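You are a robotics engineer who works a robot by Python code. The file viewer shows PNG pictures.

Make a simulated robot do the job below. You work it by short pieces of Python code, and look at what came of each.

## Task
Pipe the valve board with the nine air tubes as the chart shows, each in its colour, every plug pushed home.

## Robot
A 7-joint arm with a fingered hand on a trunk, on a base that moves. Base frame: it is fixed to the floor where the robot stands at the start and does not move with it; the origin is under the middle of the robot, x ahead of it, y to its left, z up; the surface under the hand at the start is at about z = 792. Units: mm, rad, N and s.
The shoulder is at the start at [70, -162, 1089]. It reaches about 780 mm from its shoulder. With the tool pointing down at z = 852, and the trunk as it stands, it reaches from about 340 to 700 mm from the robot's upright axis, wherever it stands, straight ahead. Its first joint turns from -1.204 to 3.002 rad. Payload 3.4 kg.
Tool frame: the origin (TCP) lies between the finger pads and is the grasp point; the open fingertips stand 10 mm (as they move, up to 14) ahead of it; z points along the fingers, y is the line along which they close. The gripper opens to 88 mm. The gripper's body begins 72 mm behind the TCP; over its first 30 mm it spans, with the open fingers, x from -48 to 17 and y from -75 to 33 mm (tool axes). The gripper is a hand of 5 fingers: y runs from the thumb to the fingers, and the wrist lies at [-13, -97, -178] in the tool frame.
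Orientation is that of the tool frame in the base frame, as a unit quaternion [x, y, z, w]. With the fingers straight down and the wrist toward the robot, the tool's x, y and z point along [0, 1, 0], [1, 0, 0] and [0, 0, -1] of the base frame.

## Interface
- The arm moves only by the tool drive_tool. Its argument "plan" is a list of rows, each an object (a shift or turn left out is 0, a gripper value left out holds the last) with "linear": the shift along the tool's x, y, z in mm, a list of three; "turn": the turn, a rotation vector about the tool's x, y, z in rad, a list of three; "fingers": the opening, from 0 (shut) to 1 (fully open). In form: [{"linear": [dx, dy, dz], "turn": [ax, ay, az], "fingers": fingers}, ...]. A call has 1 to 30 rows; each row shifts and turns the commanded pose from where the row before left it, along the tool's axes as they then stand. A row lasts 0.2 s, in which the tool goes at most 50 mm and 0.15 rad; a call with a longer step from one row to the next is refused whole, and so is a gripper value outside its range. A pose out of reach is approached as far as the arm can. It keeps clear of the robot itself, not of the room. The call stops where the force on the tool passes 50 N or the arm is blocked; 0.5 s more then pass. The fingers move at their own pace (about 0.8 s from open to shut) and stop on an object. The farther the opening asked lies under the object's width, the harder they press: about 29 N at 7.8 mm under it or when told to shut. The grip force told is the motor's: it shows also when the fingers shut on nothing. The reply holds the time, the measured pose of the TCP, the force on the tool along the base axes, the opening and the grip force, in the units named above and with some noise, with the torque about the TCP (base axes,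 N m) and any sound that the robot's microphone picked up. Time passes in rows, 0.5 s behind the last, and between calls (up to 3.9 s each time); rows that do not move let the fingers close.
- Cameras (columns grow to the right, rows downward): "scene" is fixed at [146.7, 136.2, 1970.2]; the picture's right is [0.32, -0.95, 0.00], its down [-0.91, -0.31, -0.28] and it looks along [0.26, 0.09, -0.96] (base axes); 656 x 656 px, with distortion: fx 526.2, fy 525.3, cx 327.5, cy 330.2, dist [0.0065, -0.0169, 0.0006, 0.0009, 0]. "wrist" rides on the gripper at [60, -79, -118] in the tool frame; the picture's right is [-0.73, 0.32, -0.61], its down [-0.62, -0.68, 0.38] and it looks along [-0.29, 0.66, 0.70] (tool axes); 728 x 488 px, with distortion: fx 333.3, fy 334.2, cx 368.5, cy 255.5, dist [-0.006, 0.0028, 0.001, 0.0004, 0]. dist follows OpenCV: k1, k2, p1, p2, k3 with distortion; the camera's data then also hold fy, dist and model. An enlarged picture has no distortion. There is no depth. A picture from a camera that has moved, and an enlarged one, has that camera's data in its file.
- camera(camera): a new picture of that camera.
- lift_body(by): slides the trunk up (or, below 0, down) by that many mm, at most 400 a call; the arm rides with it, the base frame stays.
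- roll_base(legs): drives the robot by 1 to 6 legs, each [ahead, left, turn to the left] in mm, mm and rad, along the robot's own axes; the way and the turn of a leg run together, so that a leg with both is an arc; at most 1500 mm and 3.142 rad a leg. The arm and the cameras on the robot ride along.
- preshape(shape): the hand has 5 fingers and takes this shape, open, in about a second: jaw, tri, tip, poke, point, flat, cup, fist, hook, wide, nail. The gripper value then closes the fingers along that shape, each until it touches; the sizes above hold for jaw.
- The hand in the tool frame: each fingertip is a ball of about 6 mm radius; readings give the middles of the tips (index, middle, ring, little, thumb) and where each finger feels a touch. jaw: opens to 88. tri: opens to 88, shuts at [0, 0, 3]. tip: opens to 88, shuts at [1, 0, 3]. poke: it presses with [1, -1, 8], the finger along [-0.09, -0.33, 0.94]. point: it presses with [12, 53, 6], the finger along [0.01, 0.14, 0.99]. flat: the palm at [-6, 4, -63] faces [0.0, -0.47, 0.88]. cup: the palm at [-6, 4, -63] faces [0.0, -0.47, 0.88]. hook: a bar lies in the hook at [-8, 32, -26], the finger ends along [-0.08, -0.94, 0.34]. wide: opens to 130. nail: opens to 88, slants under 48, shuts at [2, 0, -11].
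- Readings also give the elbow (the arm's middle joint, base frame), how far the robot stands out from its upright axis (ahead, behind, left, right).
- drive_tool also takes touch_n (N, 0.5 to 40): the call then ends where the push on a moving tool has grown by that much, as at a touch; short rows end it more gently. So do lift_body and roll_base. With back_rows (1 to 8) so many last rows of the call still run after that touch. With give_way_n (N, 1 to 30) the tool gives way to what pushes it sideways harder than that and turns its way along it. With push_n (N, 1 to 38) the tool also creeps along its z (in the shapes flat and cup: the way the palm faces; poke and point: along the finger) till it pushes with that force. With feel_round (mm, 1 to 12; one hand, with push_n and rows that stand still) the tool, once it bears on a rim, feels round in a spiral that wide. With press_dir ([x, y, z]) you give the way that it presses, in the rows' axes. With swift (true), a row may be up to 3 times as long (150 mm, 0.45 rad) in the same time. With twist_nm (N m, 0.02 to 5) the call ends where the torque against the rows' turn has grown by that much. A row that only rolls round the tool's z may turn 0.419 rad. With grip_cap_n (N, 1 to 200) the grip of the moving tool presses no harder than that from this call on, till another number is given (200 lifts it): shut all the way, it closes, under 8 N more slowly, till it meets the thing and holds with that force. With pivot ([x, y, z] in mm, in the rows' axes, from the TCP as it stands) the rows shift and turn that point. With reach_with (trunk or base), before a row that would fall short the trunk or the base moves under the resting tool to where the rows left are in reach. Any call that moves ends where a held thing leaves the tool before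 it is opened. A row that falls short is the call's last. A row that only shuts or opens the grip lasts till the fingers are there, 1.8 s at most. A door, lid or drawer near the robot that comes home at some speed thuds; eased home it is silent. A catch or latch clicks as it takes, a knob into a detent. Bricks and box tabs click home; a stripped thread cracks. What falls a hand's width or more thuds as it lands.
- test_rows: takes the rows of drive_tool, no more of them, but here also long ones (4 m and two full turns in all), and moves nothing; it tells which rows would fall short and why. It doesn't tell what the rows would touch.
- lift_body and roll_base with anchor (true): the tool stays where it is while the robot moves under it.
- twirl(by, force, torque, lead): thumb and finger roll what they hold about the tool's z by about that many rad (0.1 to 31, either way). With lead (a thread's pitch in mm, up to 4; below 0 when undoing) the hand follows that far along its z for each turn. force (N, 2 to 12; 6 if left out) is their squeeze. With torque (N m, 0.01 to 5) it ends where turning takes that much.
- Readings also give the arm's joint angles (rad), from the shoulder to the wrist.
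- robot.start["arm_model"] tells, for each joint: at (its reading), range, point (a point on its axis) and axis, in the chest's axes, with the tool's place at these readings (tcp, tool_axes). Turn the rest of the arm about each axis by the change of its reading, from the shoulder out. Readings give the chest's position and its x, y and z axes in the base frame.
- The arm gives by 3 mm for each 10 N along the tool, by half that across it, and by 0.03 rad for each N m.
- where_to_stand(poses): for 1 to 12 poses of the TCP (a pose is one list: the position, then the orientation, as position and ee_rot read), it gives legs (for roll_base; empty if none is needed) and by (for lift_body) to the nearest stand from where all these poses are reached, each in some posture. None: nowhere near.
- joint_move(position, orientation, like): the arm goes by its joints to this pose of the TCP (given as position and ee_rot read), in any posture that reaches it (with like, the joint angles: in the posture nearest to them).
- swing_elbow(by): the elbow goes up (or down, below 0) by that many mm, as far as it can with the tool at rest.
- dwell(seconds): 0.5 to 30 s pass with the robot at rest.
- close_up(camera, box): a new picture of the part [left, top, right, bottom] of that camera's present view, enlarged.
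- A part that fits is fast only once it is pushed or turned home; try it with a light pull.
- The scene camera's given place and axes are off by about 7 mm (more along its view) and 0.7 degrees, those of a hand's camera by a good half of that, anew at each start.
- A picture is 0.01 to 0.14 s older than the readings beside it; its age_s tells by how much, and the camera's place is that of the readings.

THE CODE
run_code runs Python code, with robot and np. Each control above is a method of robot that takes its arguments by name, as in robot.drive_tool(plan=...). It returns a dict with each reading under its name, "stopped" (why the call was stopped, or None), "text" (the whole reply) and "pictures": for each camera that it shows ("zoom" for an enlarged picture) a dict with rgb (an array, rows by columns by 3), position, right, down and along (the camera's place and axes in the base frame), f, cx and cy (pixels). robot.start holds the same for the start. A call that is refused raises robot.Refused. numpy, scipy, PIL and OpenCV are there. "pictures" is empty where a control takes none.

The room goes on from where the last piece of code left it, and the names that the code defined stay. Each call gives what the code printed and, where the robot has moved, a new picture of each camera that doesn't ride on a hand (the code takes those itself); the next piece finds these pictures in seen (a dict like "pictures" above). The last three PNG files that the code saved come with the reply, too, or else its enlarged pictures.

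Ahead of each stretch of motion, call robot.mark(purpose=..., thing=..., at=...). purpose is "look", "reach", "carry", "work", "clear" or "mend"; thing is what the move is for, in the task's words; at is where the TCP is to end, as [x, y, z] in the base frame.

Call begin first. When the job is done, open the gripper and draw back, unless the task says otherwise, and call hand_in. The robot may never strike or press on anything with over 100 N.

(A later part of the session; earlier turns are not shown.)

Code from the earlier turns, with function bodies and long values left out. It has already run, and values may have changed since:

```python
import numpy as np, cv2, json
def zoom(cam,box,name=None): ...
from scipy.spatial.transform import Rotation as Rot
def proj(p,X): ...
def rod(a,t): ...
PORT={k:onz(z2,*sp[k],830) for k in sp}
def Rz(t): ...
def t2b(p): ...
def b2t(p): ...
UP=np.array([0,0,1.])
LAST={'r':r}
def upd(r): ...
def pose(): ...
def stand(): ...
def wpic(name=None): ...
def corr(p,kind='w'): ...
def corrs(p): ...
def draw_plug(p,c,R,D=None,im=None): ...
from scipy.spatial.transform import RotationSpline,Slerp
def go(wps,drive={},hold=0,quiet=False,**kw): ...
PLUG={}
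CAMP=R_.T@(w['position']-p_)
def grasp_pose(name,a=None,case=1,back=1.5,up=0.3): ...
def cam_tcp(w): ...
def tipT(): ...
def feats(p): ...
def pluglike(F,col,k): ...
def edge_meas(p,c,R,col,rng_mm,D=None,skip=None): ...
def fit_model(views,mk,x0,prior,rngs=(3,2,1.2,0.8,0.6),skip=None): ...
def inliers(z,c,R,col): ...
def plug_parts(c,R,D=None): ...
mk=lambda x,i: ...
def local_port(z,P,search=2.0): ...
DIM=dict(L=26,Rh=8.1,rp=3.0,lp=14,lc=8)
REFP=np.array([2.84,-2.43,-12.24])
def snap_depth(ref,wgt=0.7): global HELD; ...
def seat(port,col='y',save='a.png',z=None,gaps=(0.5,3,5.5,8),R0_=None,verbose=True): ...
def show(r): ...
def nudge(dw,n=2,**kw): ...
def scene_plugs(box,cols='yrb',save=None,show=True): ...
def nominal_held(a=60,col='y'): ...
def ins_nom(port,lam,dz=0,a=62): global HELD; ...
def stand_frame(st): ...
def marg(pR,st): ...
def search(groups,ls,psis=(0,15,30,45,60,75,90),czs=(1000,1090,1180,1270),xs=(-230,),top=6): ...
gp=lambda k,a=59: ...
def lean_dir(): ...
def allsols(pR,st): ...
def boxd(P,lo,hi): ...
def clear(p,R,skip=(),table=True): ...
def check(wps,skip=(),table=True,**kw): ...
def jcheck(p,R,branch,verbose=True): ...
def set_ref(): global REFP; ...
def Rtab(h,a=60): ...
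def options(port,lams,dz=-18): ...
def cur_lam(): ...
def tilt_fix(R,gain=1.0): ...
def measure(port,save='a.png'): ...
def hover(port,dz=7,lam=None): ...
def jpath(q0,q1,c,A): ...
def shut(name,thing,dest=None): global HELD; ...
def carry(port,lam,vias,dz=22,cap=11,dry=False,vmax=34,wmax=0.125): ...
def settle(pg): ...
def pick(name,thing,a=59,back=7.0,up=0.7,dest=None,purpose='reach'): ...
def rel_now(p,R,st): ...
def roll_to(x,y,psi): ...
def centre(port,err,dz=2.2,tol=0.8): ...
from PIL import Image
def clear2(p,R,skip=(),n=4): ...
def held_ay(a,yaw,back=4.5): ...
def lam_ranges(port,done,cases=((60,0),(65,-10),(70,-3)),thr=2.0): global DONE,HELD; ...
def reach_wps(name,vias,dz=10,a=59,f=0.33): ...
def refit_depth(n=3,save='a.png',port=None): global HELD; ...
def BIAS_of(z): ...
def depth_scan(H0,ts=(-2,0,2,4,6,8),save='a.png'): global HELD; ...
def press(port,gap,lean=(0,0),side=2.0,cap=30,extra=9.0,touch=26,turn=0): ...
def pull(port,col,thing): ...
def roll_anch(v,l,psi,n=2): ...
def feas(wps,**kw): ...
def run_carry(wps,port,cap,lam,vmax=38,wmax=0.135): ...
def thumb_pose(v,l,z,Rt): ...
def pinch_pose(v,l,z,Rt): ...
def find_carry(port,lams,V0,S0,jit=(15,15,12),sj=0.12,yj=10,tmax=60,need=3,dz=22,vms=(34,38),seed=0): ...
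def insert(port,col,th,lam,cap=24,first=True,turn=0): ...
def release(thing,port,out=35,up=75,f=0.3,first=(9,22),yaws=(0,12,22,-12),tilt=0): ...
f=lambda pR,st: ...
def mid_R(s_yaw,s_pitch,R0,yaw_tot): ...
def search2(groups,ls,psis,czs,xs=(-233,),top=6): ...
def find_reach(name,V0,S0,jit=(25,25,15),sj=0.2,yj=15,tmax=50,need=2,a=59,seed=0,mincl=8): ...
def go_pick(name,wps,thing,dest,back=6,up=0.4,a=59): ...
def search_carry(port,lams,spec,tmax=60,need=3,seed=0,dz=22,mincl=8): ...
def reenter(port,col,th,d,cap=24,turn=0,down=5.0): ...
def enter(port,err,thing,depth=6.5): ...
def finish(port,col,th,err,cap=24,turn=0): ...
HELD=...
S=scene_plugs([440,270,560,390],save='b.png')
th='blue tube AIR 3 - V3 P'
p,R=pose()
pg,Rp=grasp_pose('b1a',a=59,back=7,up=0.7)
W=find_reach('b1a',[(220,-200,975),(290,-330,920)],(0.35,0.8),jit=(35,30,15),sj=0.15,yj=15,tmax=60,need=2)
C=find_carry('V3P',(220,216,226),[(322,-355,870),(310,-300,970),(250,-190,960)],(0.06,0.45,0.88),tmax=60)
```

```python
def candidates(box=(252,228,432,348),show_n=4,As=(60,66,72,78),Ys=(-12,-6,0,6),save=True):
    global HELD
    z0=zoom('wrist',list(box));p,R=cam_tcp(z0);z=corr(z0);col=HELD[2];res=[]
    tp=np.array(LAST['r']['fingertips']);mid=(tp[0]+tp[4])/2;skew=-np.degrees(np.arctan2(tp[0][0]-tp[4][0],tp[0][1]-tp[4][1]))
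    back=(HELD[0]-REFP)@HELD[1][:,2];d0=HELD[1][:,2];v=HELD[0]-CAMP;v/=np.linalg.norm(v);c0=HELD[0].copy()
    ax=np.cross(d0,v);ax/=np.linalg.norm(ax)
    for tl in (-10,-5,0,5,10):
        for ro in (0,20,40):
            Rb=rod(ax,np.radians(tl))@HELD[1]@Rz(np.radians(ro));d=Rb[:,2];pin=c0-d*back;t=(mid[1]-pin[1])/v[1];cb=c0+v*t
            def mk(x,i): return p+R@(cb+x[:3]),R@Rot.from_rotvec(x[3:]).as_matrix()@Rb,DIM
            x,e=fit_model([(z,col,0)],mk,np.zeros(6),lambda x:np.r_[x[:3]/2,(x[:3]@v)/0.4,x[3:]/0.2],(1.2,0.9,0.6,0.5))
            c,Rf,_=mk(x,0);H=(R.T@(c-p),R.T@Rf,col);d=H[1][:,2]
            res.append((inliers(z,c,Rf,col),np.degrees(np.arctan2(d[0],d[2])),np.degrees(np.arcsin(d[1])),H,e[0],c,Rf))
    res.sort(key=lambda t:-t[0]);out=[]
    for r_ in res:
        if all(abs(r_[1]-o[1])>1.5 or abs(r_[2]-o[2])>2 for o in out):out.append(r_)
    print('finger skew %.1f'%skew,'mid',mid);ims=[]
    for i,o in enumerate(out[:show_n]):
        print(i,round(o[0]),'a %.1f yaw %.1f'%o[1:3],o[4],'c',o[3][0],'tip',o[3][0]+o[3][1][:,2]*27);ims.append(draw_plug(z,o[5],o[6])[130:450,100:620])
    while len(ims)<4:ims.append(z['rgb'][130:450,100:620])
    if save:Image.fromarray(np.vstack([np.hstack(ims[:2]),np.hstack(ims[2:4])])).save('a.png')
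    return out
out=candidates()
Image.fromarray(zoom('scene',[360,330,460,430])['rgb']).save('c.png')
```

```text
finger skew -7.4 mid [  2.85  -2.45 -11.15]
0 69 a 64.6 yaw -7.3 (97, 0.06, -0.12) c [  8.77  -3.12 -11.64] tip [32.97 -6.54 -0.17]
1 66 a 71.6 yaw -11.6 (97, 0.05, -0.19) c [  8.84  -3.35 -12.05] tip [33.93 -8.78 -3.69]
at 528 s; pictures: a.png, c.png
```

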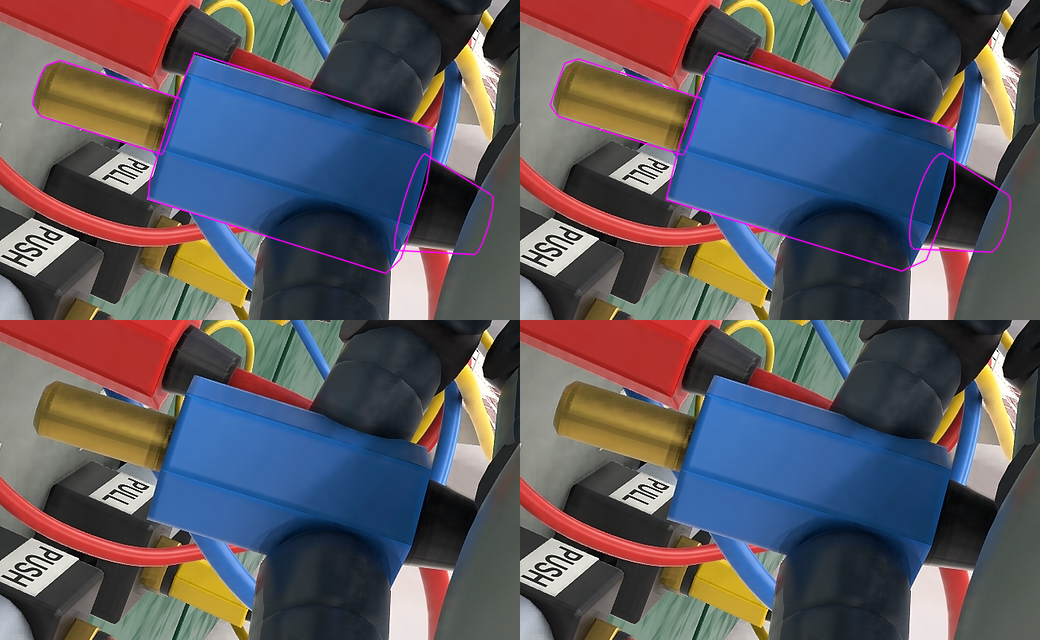

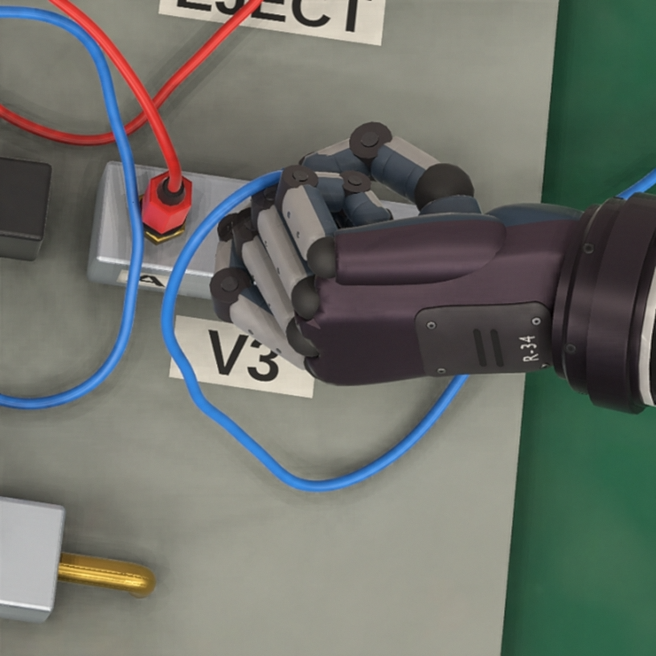

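```python
HELD=out[0][3];set_ref();SKEW=[-7.4]
import io,contextlib
def measure(port,save='a.png'):
    global HELD
    z0=zoom('wrist',[252,228,432,348]);p,R=cam_tcp(z0);z=corr(z0);col=HELD[2];res=[]
    tp=np.array(LAST['r']['fingertips']);SKEW.append(-np.degrees(np.arctan2(tp[0][0]-tp[4][0],tp[0][1]-tp[4][1])));sk=np.mean(SKEW[-3:]);ymid=0.7*REFP[1]+0.3*(tp[0][1]+tp[4][1])/2
    H0=HELD;d0=H0[1][:,2];back=(H0[0]-REFP)@d0;v=H0[0]-CAMP;v/=np.linalg.norm(v);ax=np.cross(d0,v);ax/=np.linalg.norm(ax);pin0=H0[0]-d0*back
    def run(Hc,Hr,rngs):
        d=Hr[:,2];cb=Hc+v*(ymid-(Hc-d*back)[1])/v[1]
        def mk(x,i): return p+R@(cb+x[:3]),R@Rot.from_rotvec(x[3:]).as_matrix()@Hr,DIM
        x,e=fit_model([(z,col,0)],mk,np.zeros(6),lambda x:np.r_[x[:3]/2,(x[:3]@v)/0.4,x[3:]/0.2],rngs)
        c,Rf,_=mk(x,0);H=(R.T@(c-p),R.T@Rf,col);d=H[1][:,2];s=inliers(z,c,Rf,col);yw=np.degrees(np.arcsin(d[1]))
        res.append((s-0.7*max(0,abs(yw-sk)-2)-0.25*abs(np.degrees(np.cross(d0,d)@ax)),s,H,e[0],c,Rf))
    for ip in (0,-4,4,9):
        G=rod(v,np.radians(ip));run(pin0+G@d0*back,G@H0[1],(2,1.3,0.8,0.5))
    Hb=max(res,key=lambda t:t[1])[2]
    for tl in (-8,-4,0,4,8):
        for ro in (0,25): run(Hb[0],rod(ax,np.radians(tl))@Hb[1]@Rz(np.radians(ro)),(1.0,0.7,0.5))
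    res.sort(key=lambda t:-t[0]);_,s,HELD,e,cf,Rf=res[0];d=HELD[1][:,2]
    tips=np.array([t[2][0]+27*t[2][1][:,2] for t in res if t[0]>res[0][0]-4])
    Pl,sr=local_port(z,PORT[port]);LAST['tcp']=(p,R)
    if sr<4 or np.linalg.norm(Pl-PORT[port])>2.2: Pl=PORT[port]
    err=p+R@tipT()-Pl
    print('a %.1f yaw %.1f (fingers %.1f)'%(np.degrees(np.arctan2(d[0],d[2])),np.degrees(np.arcsin(d[1])),sk),round(s),e,'spread %.1f'%np.linalg.norm(tips.std(0)),'axis',R@d,'ring',Pl-PORT[port],round(sr,1),'tip error',err)
    if save:
        im=draw_plug(z,cf,Rf);a=np.linspace(0,2*np.pi,40)
        for rr in(3.9,8):cv2.polylines(im,[(proj(z,Pl+rr*np.c_[np.cos(a),np.sin(a),0*a])*8).astype(np.int32)],True,(0,255,255),1,cv2.LINE_AA,3)
        Image.fromarray(im).save(save)
    return err
print(measure('V3P'));options('V3P',(220,226))
ok=insert('V3P','b',th,224);print(ok)
```

```text
pinch on axis [  3.7   -2.41 -14.04] behind centre 5.7
a 65.2 yaw -7.7 (fingers -7.4) 69 (95, 0.05, -0.1) spread 0.2 axis [ 0.08 -0.15 -0.99] ring [0. 0. 0.] 3.1 tip error [ 1.54 -3.98 22.14]
[ 1.54 -3.98 22.14]
220 cam [ 164. -297.  836.] (5.7, 'V3A', 'iDIP') [('norm', 0.64), ('flip-', 0.48), ('flip+', 0.1)]
226 cam [ 178. -301.  836.] (8.6, 'V3A', 'iDIP') [('norm', 0.54), ('flip-', 0.39), ('flip+', 0.14)]
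a 64.7 yaw -8.1 (fingers -7.4) 70 (96, 0.05, -0.1) spread 0.2 axis [ 0.01  0.   -1.  ] ring [ 0.18  0.06 -0.81] 6.6 tip error [1.61 2.08 6.31]
a 64.6 yaw -7.5 (fingers -7.4) 69 (93, 0.05, -0.1) spread 0.2 axis [ 0.    0.01 -1.  ] ring [ 0.77  0.04 -0.26] 6.6 tip error [ 0.76 -1.86  4.19]
a 64.6 yaw -8.1 (fingers -7.4) 69 (94, 0.06, -0.09) spread 0.2 axis [ 0.01 -0.   -1.  ] ring [ 0.24  0.08 -1.27] 4.6 tip error [-0.12  0.95  0.74]
a 64.1 yaw -7.3 (fingers -7.4) 66 (91, 0.04, 0.07) spread 0.3 axis [ 0.    0.02 -1.  ] ring [-0.43 -0.02  0.19] 5.5 tip error [0.16 0.11 1.6 ]
[447.7, 69.1, 863.3] [-0.1, 0.3, 3.1] 12.0 8.1 None [4.2, 8.0, -10.8] [0.0, -12.1, -12.1] {'touch': [[4.4, 5.0, -9.9], None, None, None, [1.1, -8.4, -10.6]]}
depth about 5.8 drift [1.3 0. ]
gap 9.2 lean of top (deg) [0.64 3.31] shift [0.15 0.1 ] (65, 0.05, -0.01) [(49, 9.2), (48, 9.2), (47, 9.2), (46, 9.1)]
[447.8, 68.6, 849.9] [0.6, 1.0, 18.7] 23.4 6.5 None [2.6, 8.4, -10.6] [-2.9, -9.7, -12.5] {'touch': [[3.5, 6.1, -9.9], None, None, None, [-1.1, -6.0, -12.5]], 'heard': 'snap'}
[449.3, 68.1, 854.4] [-0.5, 0.4, -9.8] 23.8 4.9 None [2.6, 8.4, -10.6] [1.1, -10.5, -12.6] {'touch': [[3.3, 6.1, -10.0], None, None, None, [1.7, -8.1, -11.4]]}
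gap -0.5 lean of top (deg) [ 1.26 -0.34] shift [-0.3  -0.08] (42, 0.04, 0.04) [(38, -0.5), (38, -0.6), (37, -0.7), (35, -0.6)]
HOLDS
True
at 536 s; pictures: scene, b.png, a.png
```

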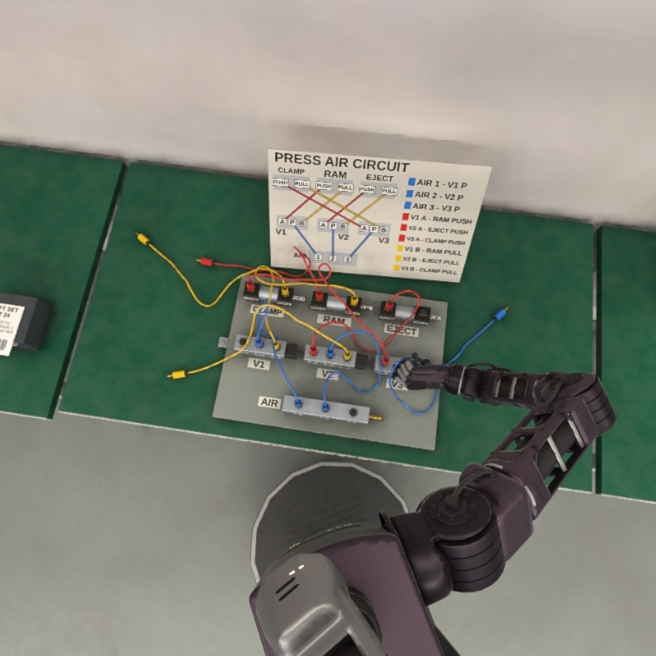

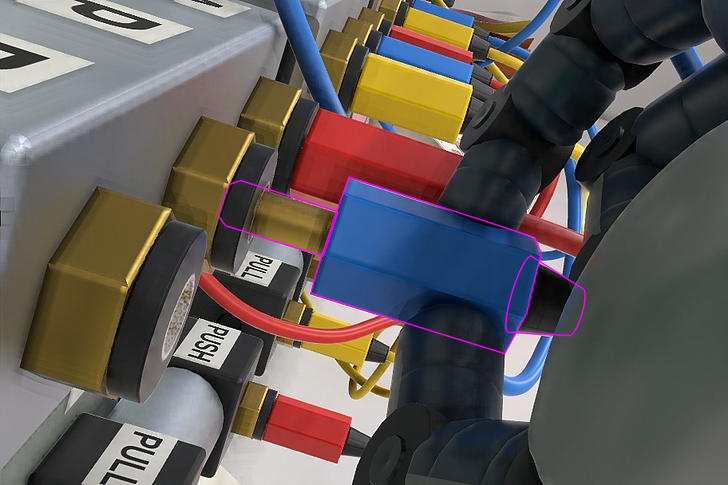

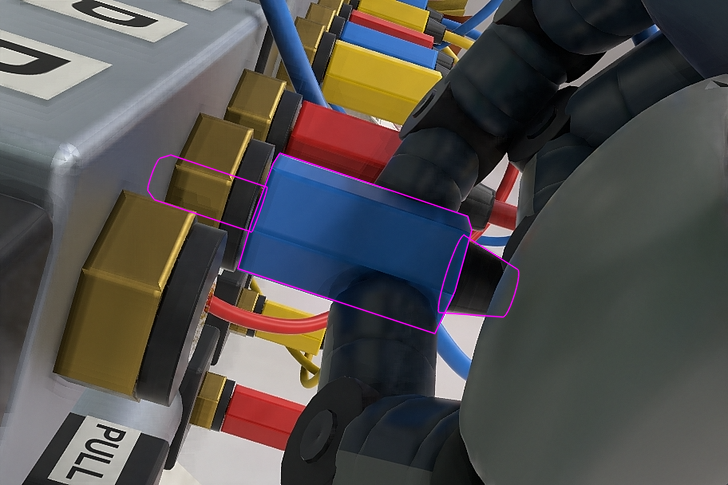

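```python
r=release(th,'V3P',first=(16,14),out=50,up=70,yaws=(8,0,18))
Image.fromarray(wpic()['rgb']).save('a.png')
S=scene_plugs([440,270,560,390],save='b.png');PLUG['b1b']=S[0]
print(r['joint angles']);print(f(gp('b1b'),stand()),clear(*gp('b1b'),table=False))
for lam in (180,200,220,240):print(lam,f(ins_nom('AIR3',lam,-14,68),stand()))
```

```text
yaw 8 clear (13.3, 'V3A', 'iDIP') every row is in reach

time: 539.9 | position: [418.3, 27.1, 928.6] | force: [-0.4, 0.2, 0.7] | torque: [-0.02, 0.0, 0.01] | opening: 25.6 | grip_force: 0.0 | joint angles: [0.78, 1.424, -1.955, 1.618, 0.487, 0.97, -0.897] | stopped: None
    joints allow a turn about the tool's z of : [3.84, -0.873]
0 b table [ 384.96 -386.04] hdg 321 (108, 0.13, 0.36) 70
[0.78, 1.424, -1.955, 1.618, 0.487, 0.97, -0.897]
[] (34.7, 'cyl', 'flange')
180 [('norm', 0.46, [-0.7, 0.2, -0.2, 1.9, 1.0, 0.1, -2.3]), ('flip-', 0.58, [-0.4, 0.7, -0.8, 1.9, -1.4, -0.8, 0.5]), ('flip+', 0.06, [-0.7, 0.1, -0.1, 1.9, 2.8, -0.0, 2.1])]
200 [('norm', 0.61, [0.0, 1.0, -1.4, 1.9, 1.6, 0.8, -2.3]), ('flip-', 0.61, [0.0, 1.0, -1.4, 1.9, -1.5, -0.8, 0.8]), ('flip+', 0.36, [-0.6, 0.5, -0.2, 1.9, 2.5, -0.1, 2.6])]
220 [('norm', 0.69, [0.4, 1.1, -1.8, 1.8, 1.3, 0.7, -1.9]), ('flip-', 0.69, [0.4, 1.1, -1.8, 1.8, -1.9, -0.7, 1.2]), ('flip+', 0.29, [-0.5, 0.8, -0.4, 1.8, 2.6, -0.4, 2.7])]
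240 [('norm', 0.82, [0.3, 1.1, -1.5, 1.7, 0.3, 0.6, -1.1]), ('flip-', 0.43, [0.8, 1.0, -2.1, 1.7, -2.3, -0.7, 1.7]), ('flip+', 0.24, [-0.2, 0.9, -0.7, 1.7, 2.6, -0.6, 2.7])]
at 540 s; pictures: scene, a.png, b.png
```

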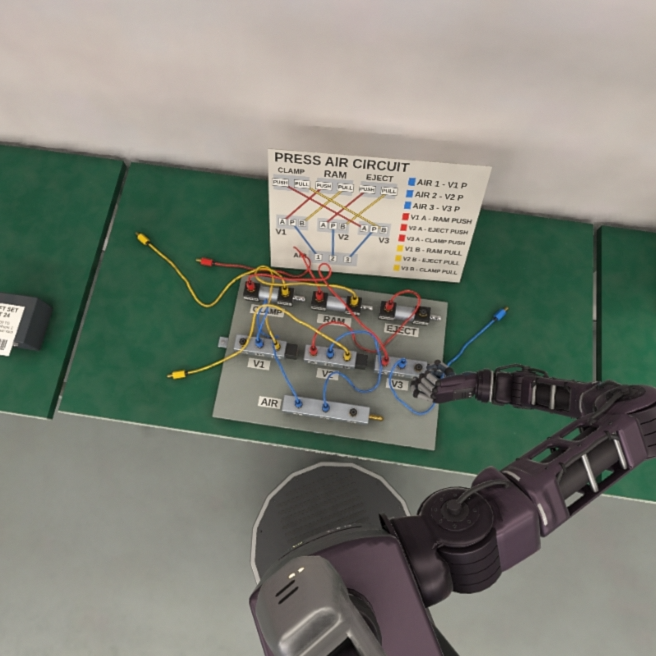

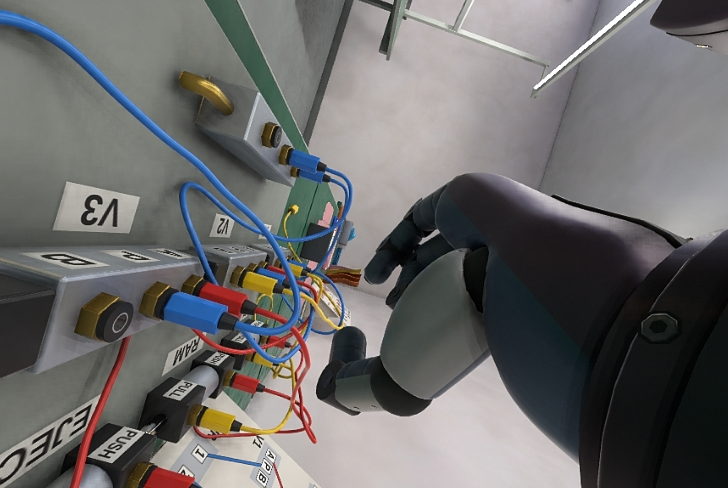

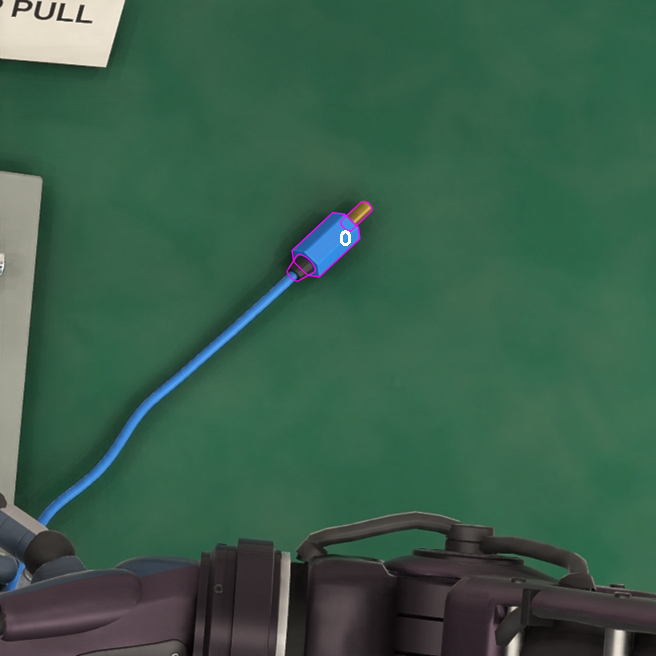

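```python
G=[[gp('b1b')],[ins_nom('AIR3',l,-14,68) for l in (200,220,240,260)]]
res=search2(G,ls=(-99,-160),psis=(30,45,60,75),czs=(1100,1160,1220,1303),xs=(-241,-228),top=0)
for x in res:
    if x[1][1]==-99 and x[1][0]==-241: print(x)
for x in res[:4]:print(x)
```

```text
(0.35, (-241, -99, 60, 1220), [(0.45, 'norm', 0), (0.35, 'norm', 2)])
(0.29, (-241, -99, 60, 1100), [(0.47, 'norm', 0), (0.29, 'norm', 3)])
(0.28, (-241, -99, 45, 1220), [(0.28, 'norm', 0), (0.62, 'norm', 3)])
(0.27, (-241, -99, 60, 1160), [(0.27, 'norm', 0), (0.44, 'norm', 3)])
(0.25, (-241, -99, 75, 1100), [(0.8, 'norm', 0), (0.25, 'norm', 3)])
(0.2, (-241, -99, 30, 1220), [(0.2, 'norm', 0), (0.66, 'norm', 3)])
(0.14, (-241, -99, 45, 1160), [(0.14, 'norm', 0), (0.42, 'norm', 3)])
(0.13, (-241, -99, 75, 1220), [(0.3, 'norm', 0), (0.13, 'norm', 3)])
(0.12, (-241, -99, 30, 1160), [(0.12, 'norm', 0), (0.47, 'norm', 3)])
(0.06, (-241, -99, 45, 1100), [(0.06, 'norm', 0), (0.27, 'norm', 3)])
(0.04, (-241, -99, 75, 1160), [(0.04, 'norm', 0), (0.15, 'norm', 3)])
(0.02, (-241, -99, 30, 1100), [(0.02, 'norm', 0), (0.31, 'norm', 3)])
(-1, (-241, -99, 30, 1303), [(-1, '', 0)])
(-1, (-241, -99, 45, 1303), [(-1, '', 0)])
(-1, (-241, -99, 60, 1303), [(-1, '', 0)])
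(-1, (-241, -99, 75, 1303), [(-1, '', 0)])
(0.39, (-228, -99, 60, 1220), [(0.46, 'norm', 0), (0.39, 'norm', 2)])
(0.38, (-228, -160, 75, 1160), [(0.62, 'norm', 0), (0.38, 'norm', 3)])
(0.36, (-241, -160, 60, 1220), [(0.36, 'norm', 0), (0.57, 'norm', 3)])
(0.35, (-241, -99, 60, 1220), [(0.45, 'norm', 0), (0.35, 'norm', 2)])
at 540 s; pictures: none, as the robot has not moved
```

```python
s=stand()
for st in ((s[0],s[1],30,1220),(s[0],s[1],30,1200),(s[0],s[1],55,1220)):
    print(st[2:],f(gp('b1b'),st),f((gp('b1b')[0]+UP*30,gp('b1b')[1]),st))
pg,Rp=grasp_pose('b1b',a=59,back=7,up=0.7)
for dz in (115,130):
    p,R=pose();sl=Slerp([0,1],Rot.from_matrix([R,Rp]))
    for via,s_ in (((250,-300,965),0.5),((220,-320,950),0.6),((260,-280,975),0.35)):
        print(dz,via,end=' ');check([(t2b(via),sl(s_).as_matrix()),(pg+UP*dz,Rp)])
```

```text
(30, 1220) [('norm', 0.2, [1.2, 0.8, -2.3, 0.7, -1.7, 1.2, 0.1]), ('flip-', 0.06, [0.6, 0.3, 0.8, 0.7, -1.1, -1.4, 2.4])] [('norm', 0.15, [1.3, 0.9, -2.3, 0.9, -1.8, 1.3, 0.1]), ('flip+', 0.0, [1.4, 0.8, -2.5, 0.9, 1.5, -1.2, -3.0])]
(30, 1200) [('norm', 0.18, [1.3, 0.8, -2.4, 0.9, -1.7, 1.2, 0.1])] [('norm', 0.13, [1.4, 0.9, -2.4, 1.0, -1.7, 1.3, 0.2]), ('flip+', 0.02, [1.4, 0.9, -2.5, 1.0, 1.5, -1.2, -3.0])]
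(55, 1220) [('norm', 0.38, [0.9, 1.3, -2.2, 0.9, -1.6, 1.0, 0.2]), ('flip+', 0.02, [0.9, 1.3, -2.2, 0.9, 1.5, -1.0, -3.0])] [('norm', 0.31, [0.9, 1.4, -2.1, 1.1, -1.7, 1.1, 0.2]), ('flip+', 0.05, [1.1, 1.4, -2.4, 1.1, 1.5, -1.1, -2.9])]
115 (250, -300, 965) 19 rows | every row is in reach | clear (66.6, 'V3P', 'ttip') row 0 | track {'q': [1.31, 0.86, -2.34, 0.94, -1.75, 1.27, 0.14], 'margin': 0.02, 'end': 0.14, 'step': 0.61, 'cost': 11.25, 'elbow': 1225.87}
115 (220, -320, 950) 19 rows | every row is in reach | clear (66.3, 'V3P', 'ttip') row 0 | track {'q': [1.31, 0.86, -2.34, 0.94, -1.75, 1.27, 0.14], 'margin': 0.02, 'end': 0.14, 'step': 0.87, 'cost': 13.92, 'elbow': 1225.87}
115 (260, -280, 975) 19 rows | every row is in reach | clear (67.7, 'V3P', 'ttip') row 0 | track {'q': [1.31, 0.86, -2.34, 0.94, -1.75, 1.27, 0.14], 'margin': 0.0, 'end': 0.14, 'step': 0.5, 'cost': 9.68, 'elbow': 1225.87}
130 (250, -300, 965) 19 rows | every row is in reach | clear (66.6, 'V3P', 'ttip') row 0 | track {'q': [1.38, 0.88, -2.41, 1.0, -1.74, 1.28, 0.15], 'margin': 0.01, 'end': 0.13, 'step': 0.61, 'cost': 11.41, 'elbow': 1240.94}
130 (220, -320, 950) 19 rows | every row is in reach | clear (66.3, 'V3P', 'ttip') row 0 | track {'q': [1.38, 0.88, -2.41, 1.0, -1.74, 1.28, 0.15], 'margin': 0.01, 'end': 0.13, 'step': 0.87, 'cost': 14.13, 'elbow': 1240.9}
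130 (260, -280, 975) 19 rows | every row is in reach | clear (67.7, 'V3P', 'ttip') row 0 | track {'q': [1.38, 0.88, -2.41, 1.0, -1.74, 1.28, 0.15], 'margin': 0.01, 'end': 0.13, 'step': 0.51, 'cost': 10.02, 'elbow': 1241.58}
at 540 s; pictures: scene
```

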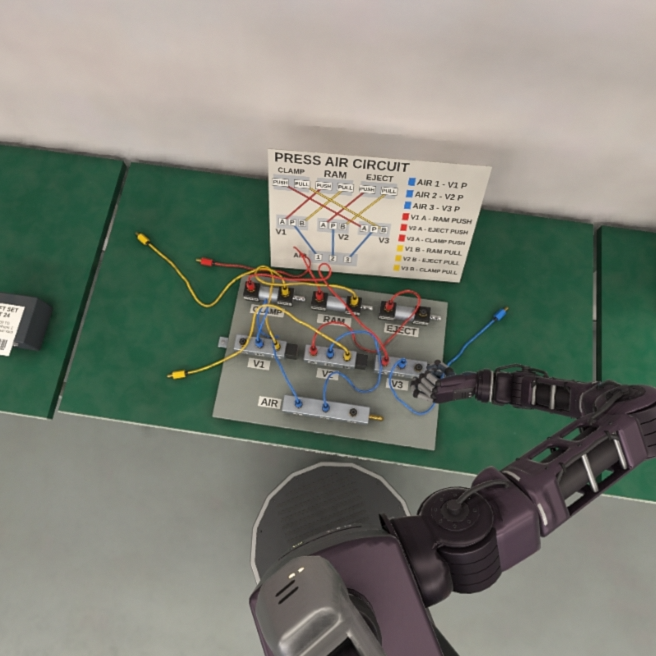

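```python
robot.mark(purpose='reach',thing=th,at=pg.tolist())
wps=[(t2b((255,-290,970)),sl(0.42).as_matrix(),0.33),(pg+UP*118,Rp,0.33)]
print(feas(wps))
r=go(wps,quiet=True);show(r);print(r['joint angles'],pose()[0]-pg)
if not r['stopped'] and np.linalg.norm(pose()[0]-pg-UP*118)<6:
    r=upd(robot.lift_body(by=-88));show(r);print(stand(),pose()[0]-pg)
    print(feas([(pg,Rp)],vmax=8))
    if feas([(pg,Rp)],vmax=8)[0]: ok=pick('b1b',th,dest=ins_nom('AIR3',225,22)[0],up=0.4,back=6)
```

```text
(True, 19, 'every row is in reach')
[644.1, -131.0, 894.2] [-0.9, -0.7, -0.4] 0.1 27.2 None [2.5, 20.4, -10.3] [1.1, -21.3, -11.1] {}
[1.267, 0.902, -2.208, 0.96, -1.854, 1.332, 0.14] [ -0.57  -0.5  117.01]
[644.5, -132.1, 807.5] [-0.2, -1.0, -0.1] 0.0 27.2 None [2.5, 20.4, -10.3] [1.1, -21.3, -11.1] {}
[-239.52  -98.39   29.79 1213.1 ] [-0.17 -1.6  30.31]
(True, 6, 'every row is in reach')
b1b wrist [ 649.21 -131.64  787.  ] -28.6 d [ 2.17 -0.16] 0.3 (106, 0.07, 0.08)
[646.7, -130.6, 776.6] [-1.5, -0.7, 2.6] 0.0 28.7 stopped in row 5: the force on the tool changed by as much as was asked; the commanded pose now lies on the row's line, as far along as the tool got [2.5, 20.4, -10.3] [0.5, -22.6, -11.1] {'touch': [None, [-9.9, -0.4, -21.8], None, None, None], 'stopped in row 5': "the force on the tool changed by as much as was asked; the commanded pose now lies on the row's line, as far along as the tool got"}
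off [-1.01  0.56 -0.29]
[648.3, -130.8, 776.1] [0.4, -0.2, 0.3] 2.9 10.8 None [2.4, 10.3, -9.9] [2.1, -14.3, -11.6] {'mean force': [-0.74, 0.08, 1.46], 'touch': [[3.2, 6.4, -11.7], None, None, None, [1.7, -9.5, -11.1]]}
[648.3, -131.4, 790.4] [-0.2, 0.3, -0.5] 3.7 10.2 None [2.8, 10.2, -9.6] [2.4, -13.9, -11.1] {'touch': [[3.3, 5.3, -12.1], None, None, None, [1.9, -10.2, -10.8]]}
held c [  5.95  -1.62 -11.26] a 64.7 yaw -1.6 hexx [-0.05 -1.    0.04] tip [30.35 -2.38  0.26] +- [0.37 0.44 0.96] (85, 0.02, 0.06) [76, 76, 76, 73, 72] | world axis [ 0.89 -0.45  0.1 ]
pinch on axis [  3.06  -1.53 -12.63] behind centre 3.2
deeper than the tips by 1.3
at 553 s; pictures: scene, a.png
```

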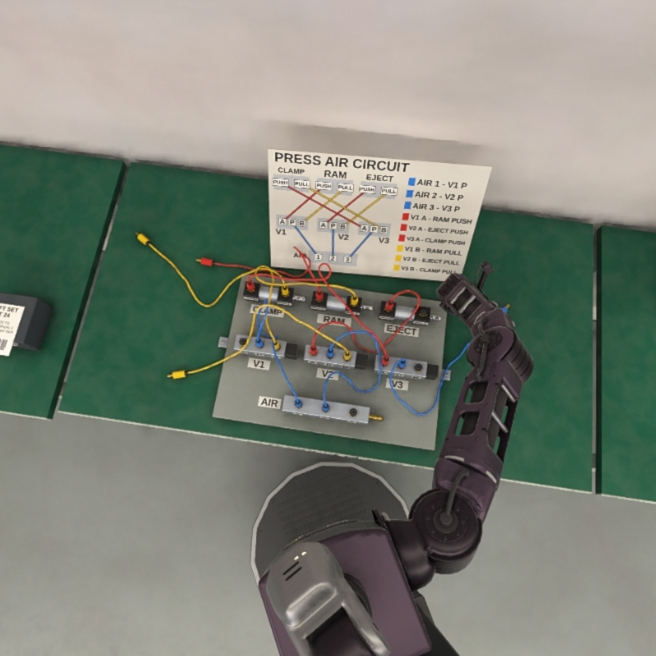

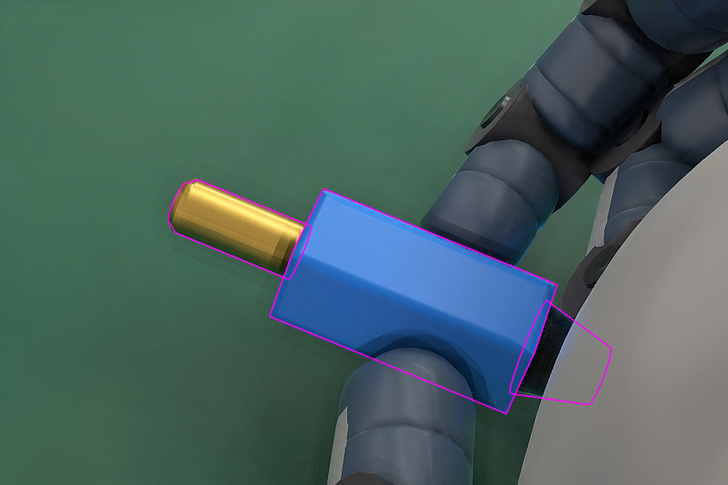

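```python
options('AIR3',(200,220,240))
C=find_carry('AIR3',(225,215,235),[(355,-385,860),(220,-350,945),(105,-190,950)],(0.06,0.45,0.88),tmax=70)
if C:
    ok=run_carry(C[0][1],'AIR3',20,C[0][0])
```

```text
200 cam [   6. -187.  842.] (16.2, 'AIR', 'ttip') [('norm', 0.24), ('flip-', 0.24), ('flip+', 0.24)]
220 cam [  50. -210.  842.] (16.2, 'AIR', 'ttip') [('norm', 0.34), ('flip-', 0.34), ('flip+', 0.34)]
240 cam [ 100. -217.  842.] (16.2, 'AIR', 'ttip') [('norm', 0.48), ('flip-', 0.36), ('flip+', 0.29)]
{': joint 3, 6 at its en': 139}
at 553 s; pictures: scene
```

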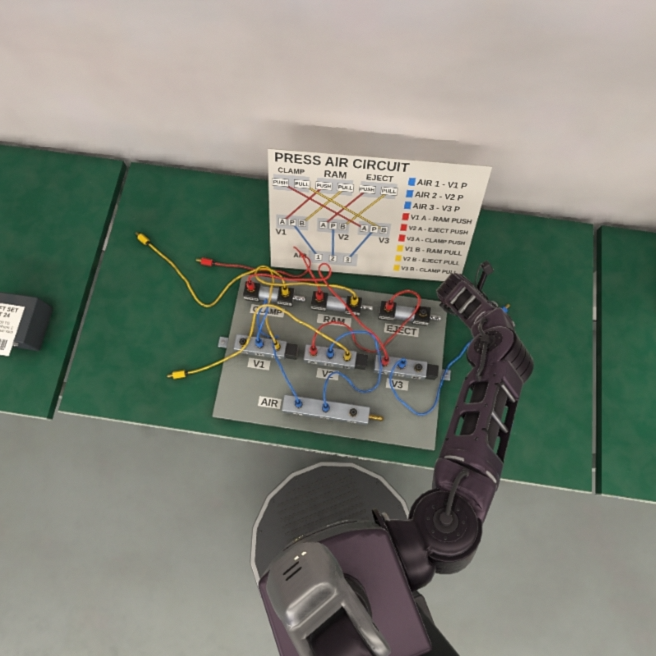

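```python
r=upd(robot.lift_body(by=88));show(r);print(stand(),r['joint angles'])
C=find_carry('AIR3',(228,218,238),[(255,-310,950),(110,-170,945)],(0.45,0.88),jit=(25,25,12),sj=0.2,yj=15,tmax=70)
if C:
    ok=run_carry(C[0][1],'AIR3',20,C[0][0])
```

```text
[647.8, -131.5, 877.7] [-0.1, 0.1, 0.6] 3.7 10.2 None [2.8, 10.2, -9.6] [2.4, -13.9, -11.1] {'touch': [[2.8, 6.4, -11.7], None, None, None, [2.3, -9.5, -11.0]]}
[-238.77  -98.73   29.79 1299.7 ] [1.21, 0.85, -2.204, 0.848, -1.815, 1.292, 0.086]
228 [[255.0, -310.0, 950.0], [110.0, -170.0, 945.0]] [0.45 0.88] [0. 0.] 21
{}
(33.7, 'AIR2', 'iDIP') True 20
[310.7, 137.1, 887.0] [1.2, -1.3, -0.4] 8.4 7.7 None [2.7, 7.6, -8.9] [3.7, -13.0, -11.7] {'touch': [[2.6, 5.0, -10.1], None, None, None, [2.1, -9.2, -10.7]]}
[0.726, 1.157, -2.028, 1.937, 1.175, 0.602, -1.765] elbow [ 110.38 -395.05 1182.8 ]
held c [  6.8   -1.33 -11.78] a 70.6 yaw 1.1 hexx [-0.06 -0.97  0.22] tip [32.27 -0.83 -2.81] +- [0.15 0.27 0.39] (85, 0.03, -0.02) [66, 66, 66, 65, 65] | world axis [-0.09 -0.06 -0.99] tip-port [-3.33 -2.5  20.02]
pinch on axis [  3.04  -1.4  -13.1 ] behind centre 4.0
220 cam [  55. -210.  834.] (16.3, 'AIR', 'iDIP') [('norm', 0.73), ('flip-', 0.73), ('flip+', 0.27)]
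228 cam [  74. -214.  834.] (16.4, 'AIR', 'iDIP') [('norm', 0.78), ('flip-', 0.7), ('flip+', 0.32)]
236 cam [  94. -216.  834.] (16.7, 'AIR', 'iDIP') [('norm', 0.84), ('flip-', 0.55), ('flip+', 0.29)]
at 560 s; pictures: scene, a.png, b.png
```

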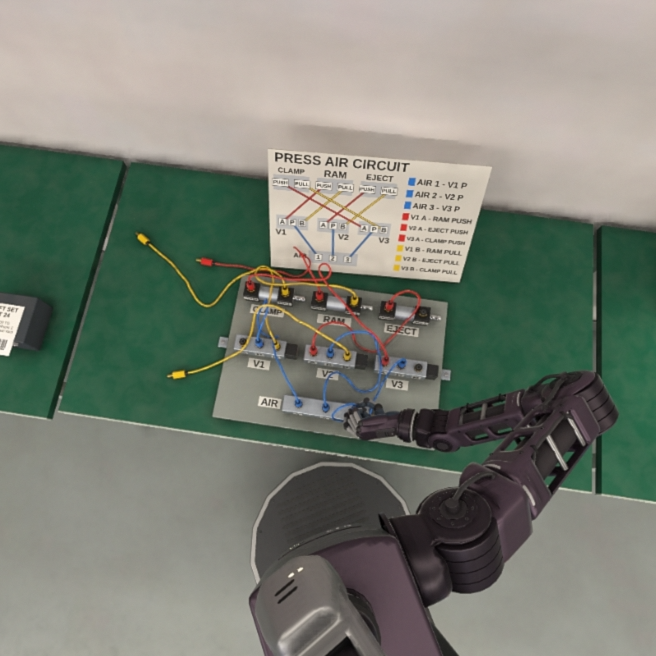

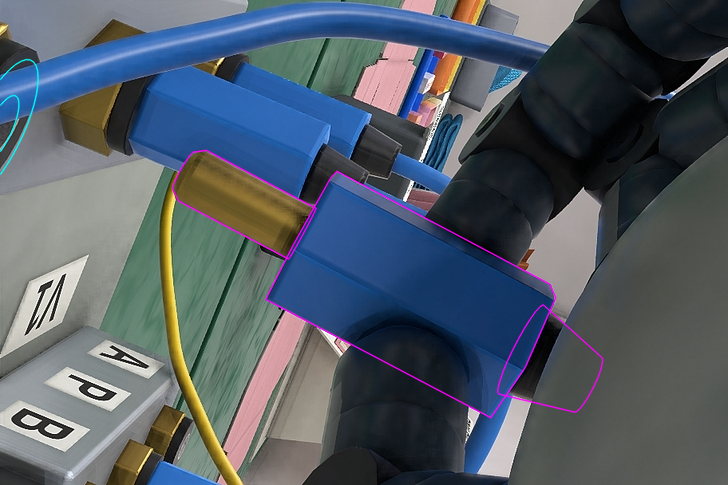

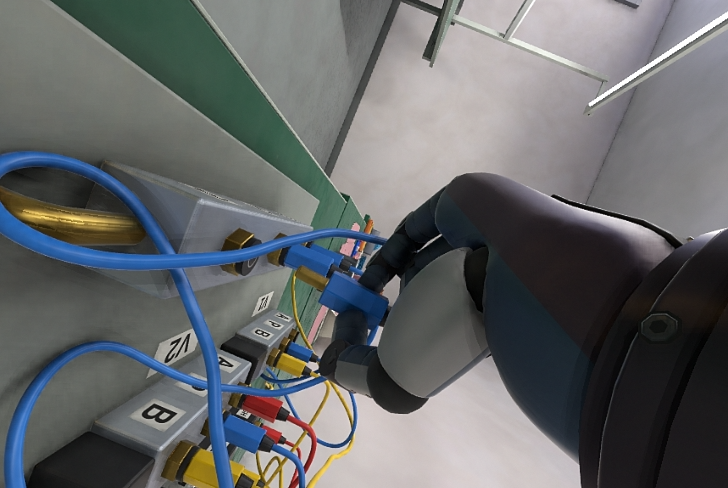

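```python
zs=corrs(zoom('scene',[315,360,425,470]));im=zs['rgb'].copy();a=np.linspace(0,2*np.pi,40);P=PORT['AIR3']
for rr in(3.9,8):cv2.polylines(im,[(proj(zs,P+rr*np.c_[np.cos(a),np.sin(a),0*a])*8).astype(np.int32)],True,(0,255,255),1,cv2.LINE_AA,3)
Image.fromarray(im).save('a.png')
zw=corr(zoom('wrist',[150,170,420,350]));Image.fromarray(zw['rgb']).save('b.png');print(b2t(zw['position']),b2t(P),zw['f'])
```

```text
[  68.55 -214.61  885.02] [ 93.99 -73.21 838.19] 896.0
at 560 s; pictures: a.png, b.png
```

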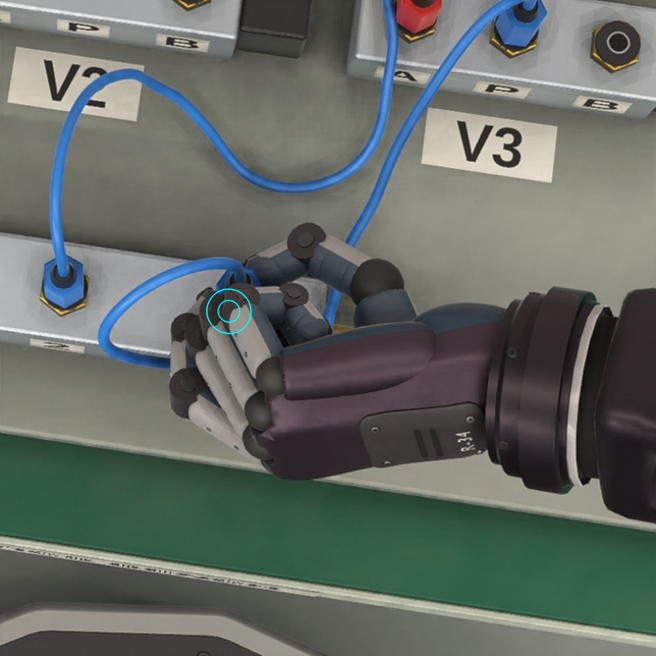

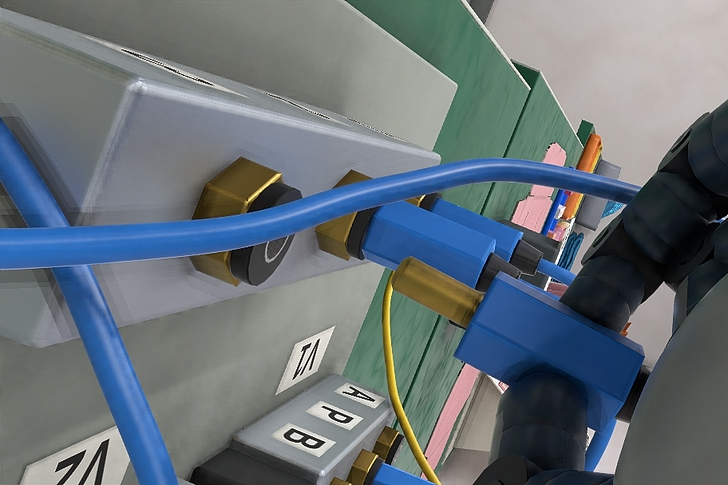

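```python
SKEW=[];options('AIR3',(248,))
err=hover('AIR3',8,248);Image.fromarray(wpic()['rgb']).save('b.png')
```

```text
248 cam [ 124. -213.  834.] (17.4, 'AIR', 'iDIP') [('norm', 0.71), ('flip-', 0.35), ('flip+', 0.3)]
a 70.1 yaw -3.4 (fingers -2.8) 64 (77, 0.02, -0.07) spread 0.3 axis [ 0.08 -0.01 -1.  ] ring [-0.08 -0.05  0.31] 6.2 tip error [4.85 2.77 7.93]
at 562 s; pictures: scene, a.png, b.png
```

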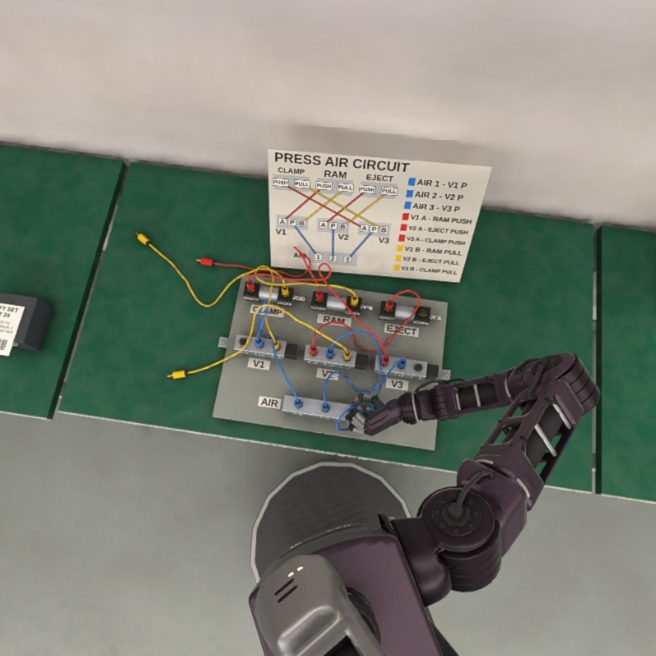

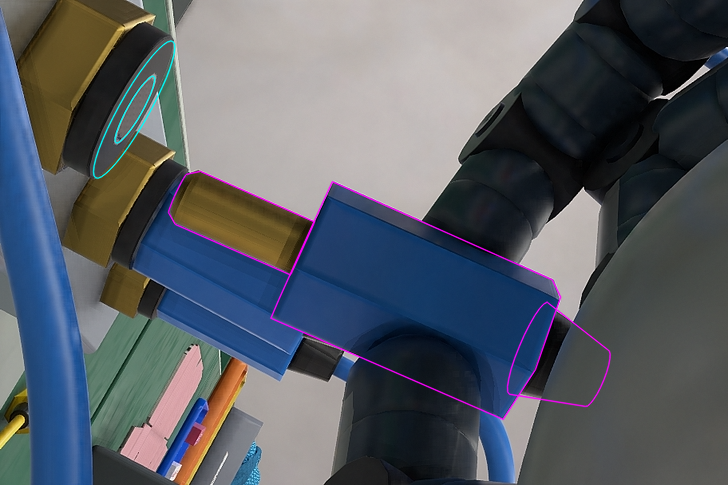

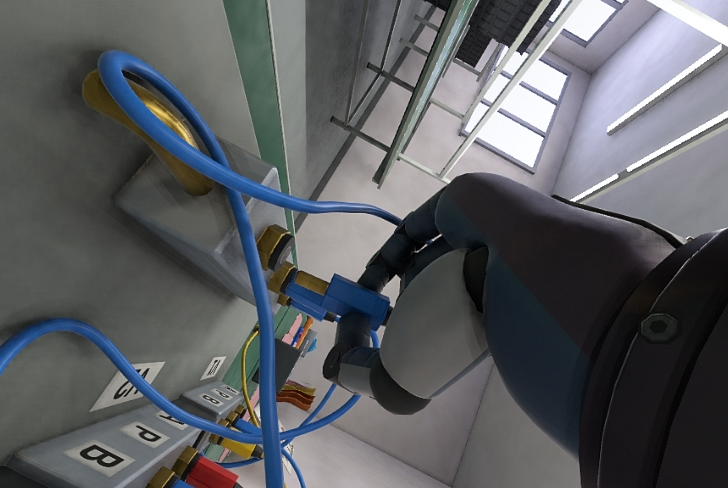

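```python
err=centre('AIR3',err)
```

```text
a 70.2 yaw -3.4 (fingers -2.8) 67 (79, 0.03, -0.09) spread 0.2 axis [ 0.04 -0.01 -1.  ] ring [ 0.99  0.64 -1.42] 4.7 tip error [0.69 0.54 3.53]
a 69.7 yaw -3.0 (fingers -2.8) 66 (80, 0.03, -0.09) spread 0.1 axis [ 0.04  0.01 -1.  ] ring [-0.15 -0.11  0.38] 4.7 tip error [0.06 0.46 2.35]
at 563 s; pictures: scene, a.png
```

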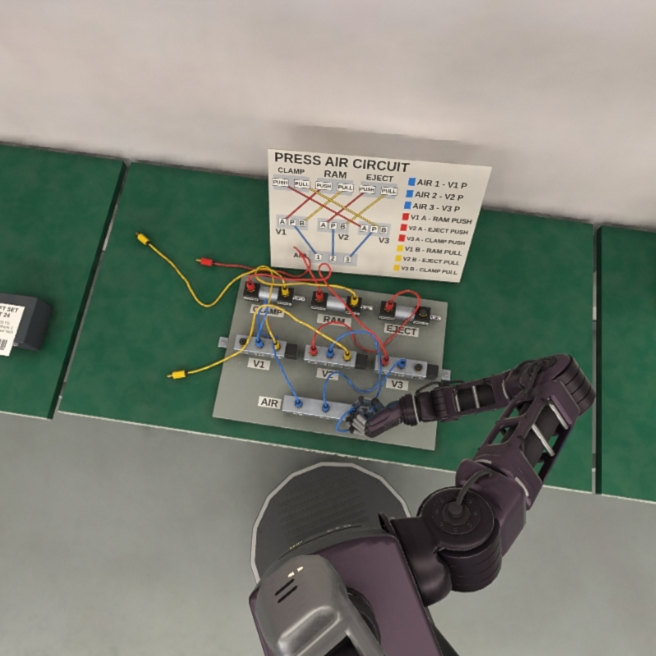

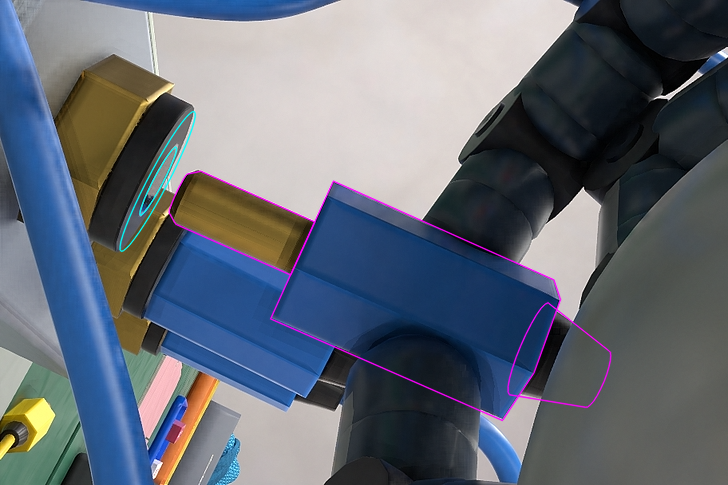

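```python
ok=finish('AIR3','b',th,err)
```

```text
[304.3, 138.3, 862.6] [0.7, -0.6, 3.0] 16.0 7.8 None [2.7, 7.6, -8.9] [1.7, -13.1, -12.0] {'touch': [[2.9, 5.3, -10.5], None, None, None, [1.8, -9.1, -10.5]]}
depth about 4.8 drift [-1.4 -1.4]
gap 8.8 lean of top (deg) [-3.99 -1.21] shift [-0.43  0.15] (54, 0.05, -0.08) [(45, 8.8), (43, 8.5), (43, 8.5), (42, 12.2)]
[306.7, 138.4, 847.5] [1.4, -0.7, 20.1] 23.9 6.6 None [2.7, 7.6, -8.9] [-1.9, -11.3, -13.0] {'touch': [[2.8, 5.9, -11.3], None, None, None, [-1.3, -8.2, -12.5]], 'heard': 'snap'}
[309.7, 138.8, 854.2] [-1.1, -0.5, -10.8] 23.5 5.3 None [2.7, 7.6, -8.9] [2.6, -10.4, -12.0] {'touch': [[2.9, 5.4, -10.0], None, None, None, [2.6, -8.1, -12.3]]}
gap 2.5 lean of top (deg) [-1.23  9.21] shift [1.27 0.69] (32, 0.04, -0.06) [(30, 2.5), (27, 1.9), (27, 1.9), (23, 1.7)]
NOT SURE
at 568 s; pictures: scene, b.png, a.png
```

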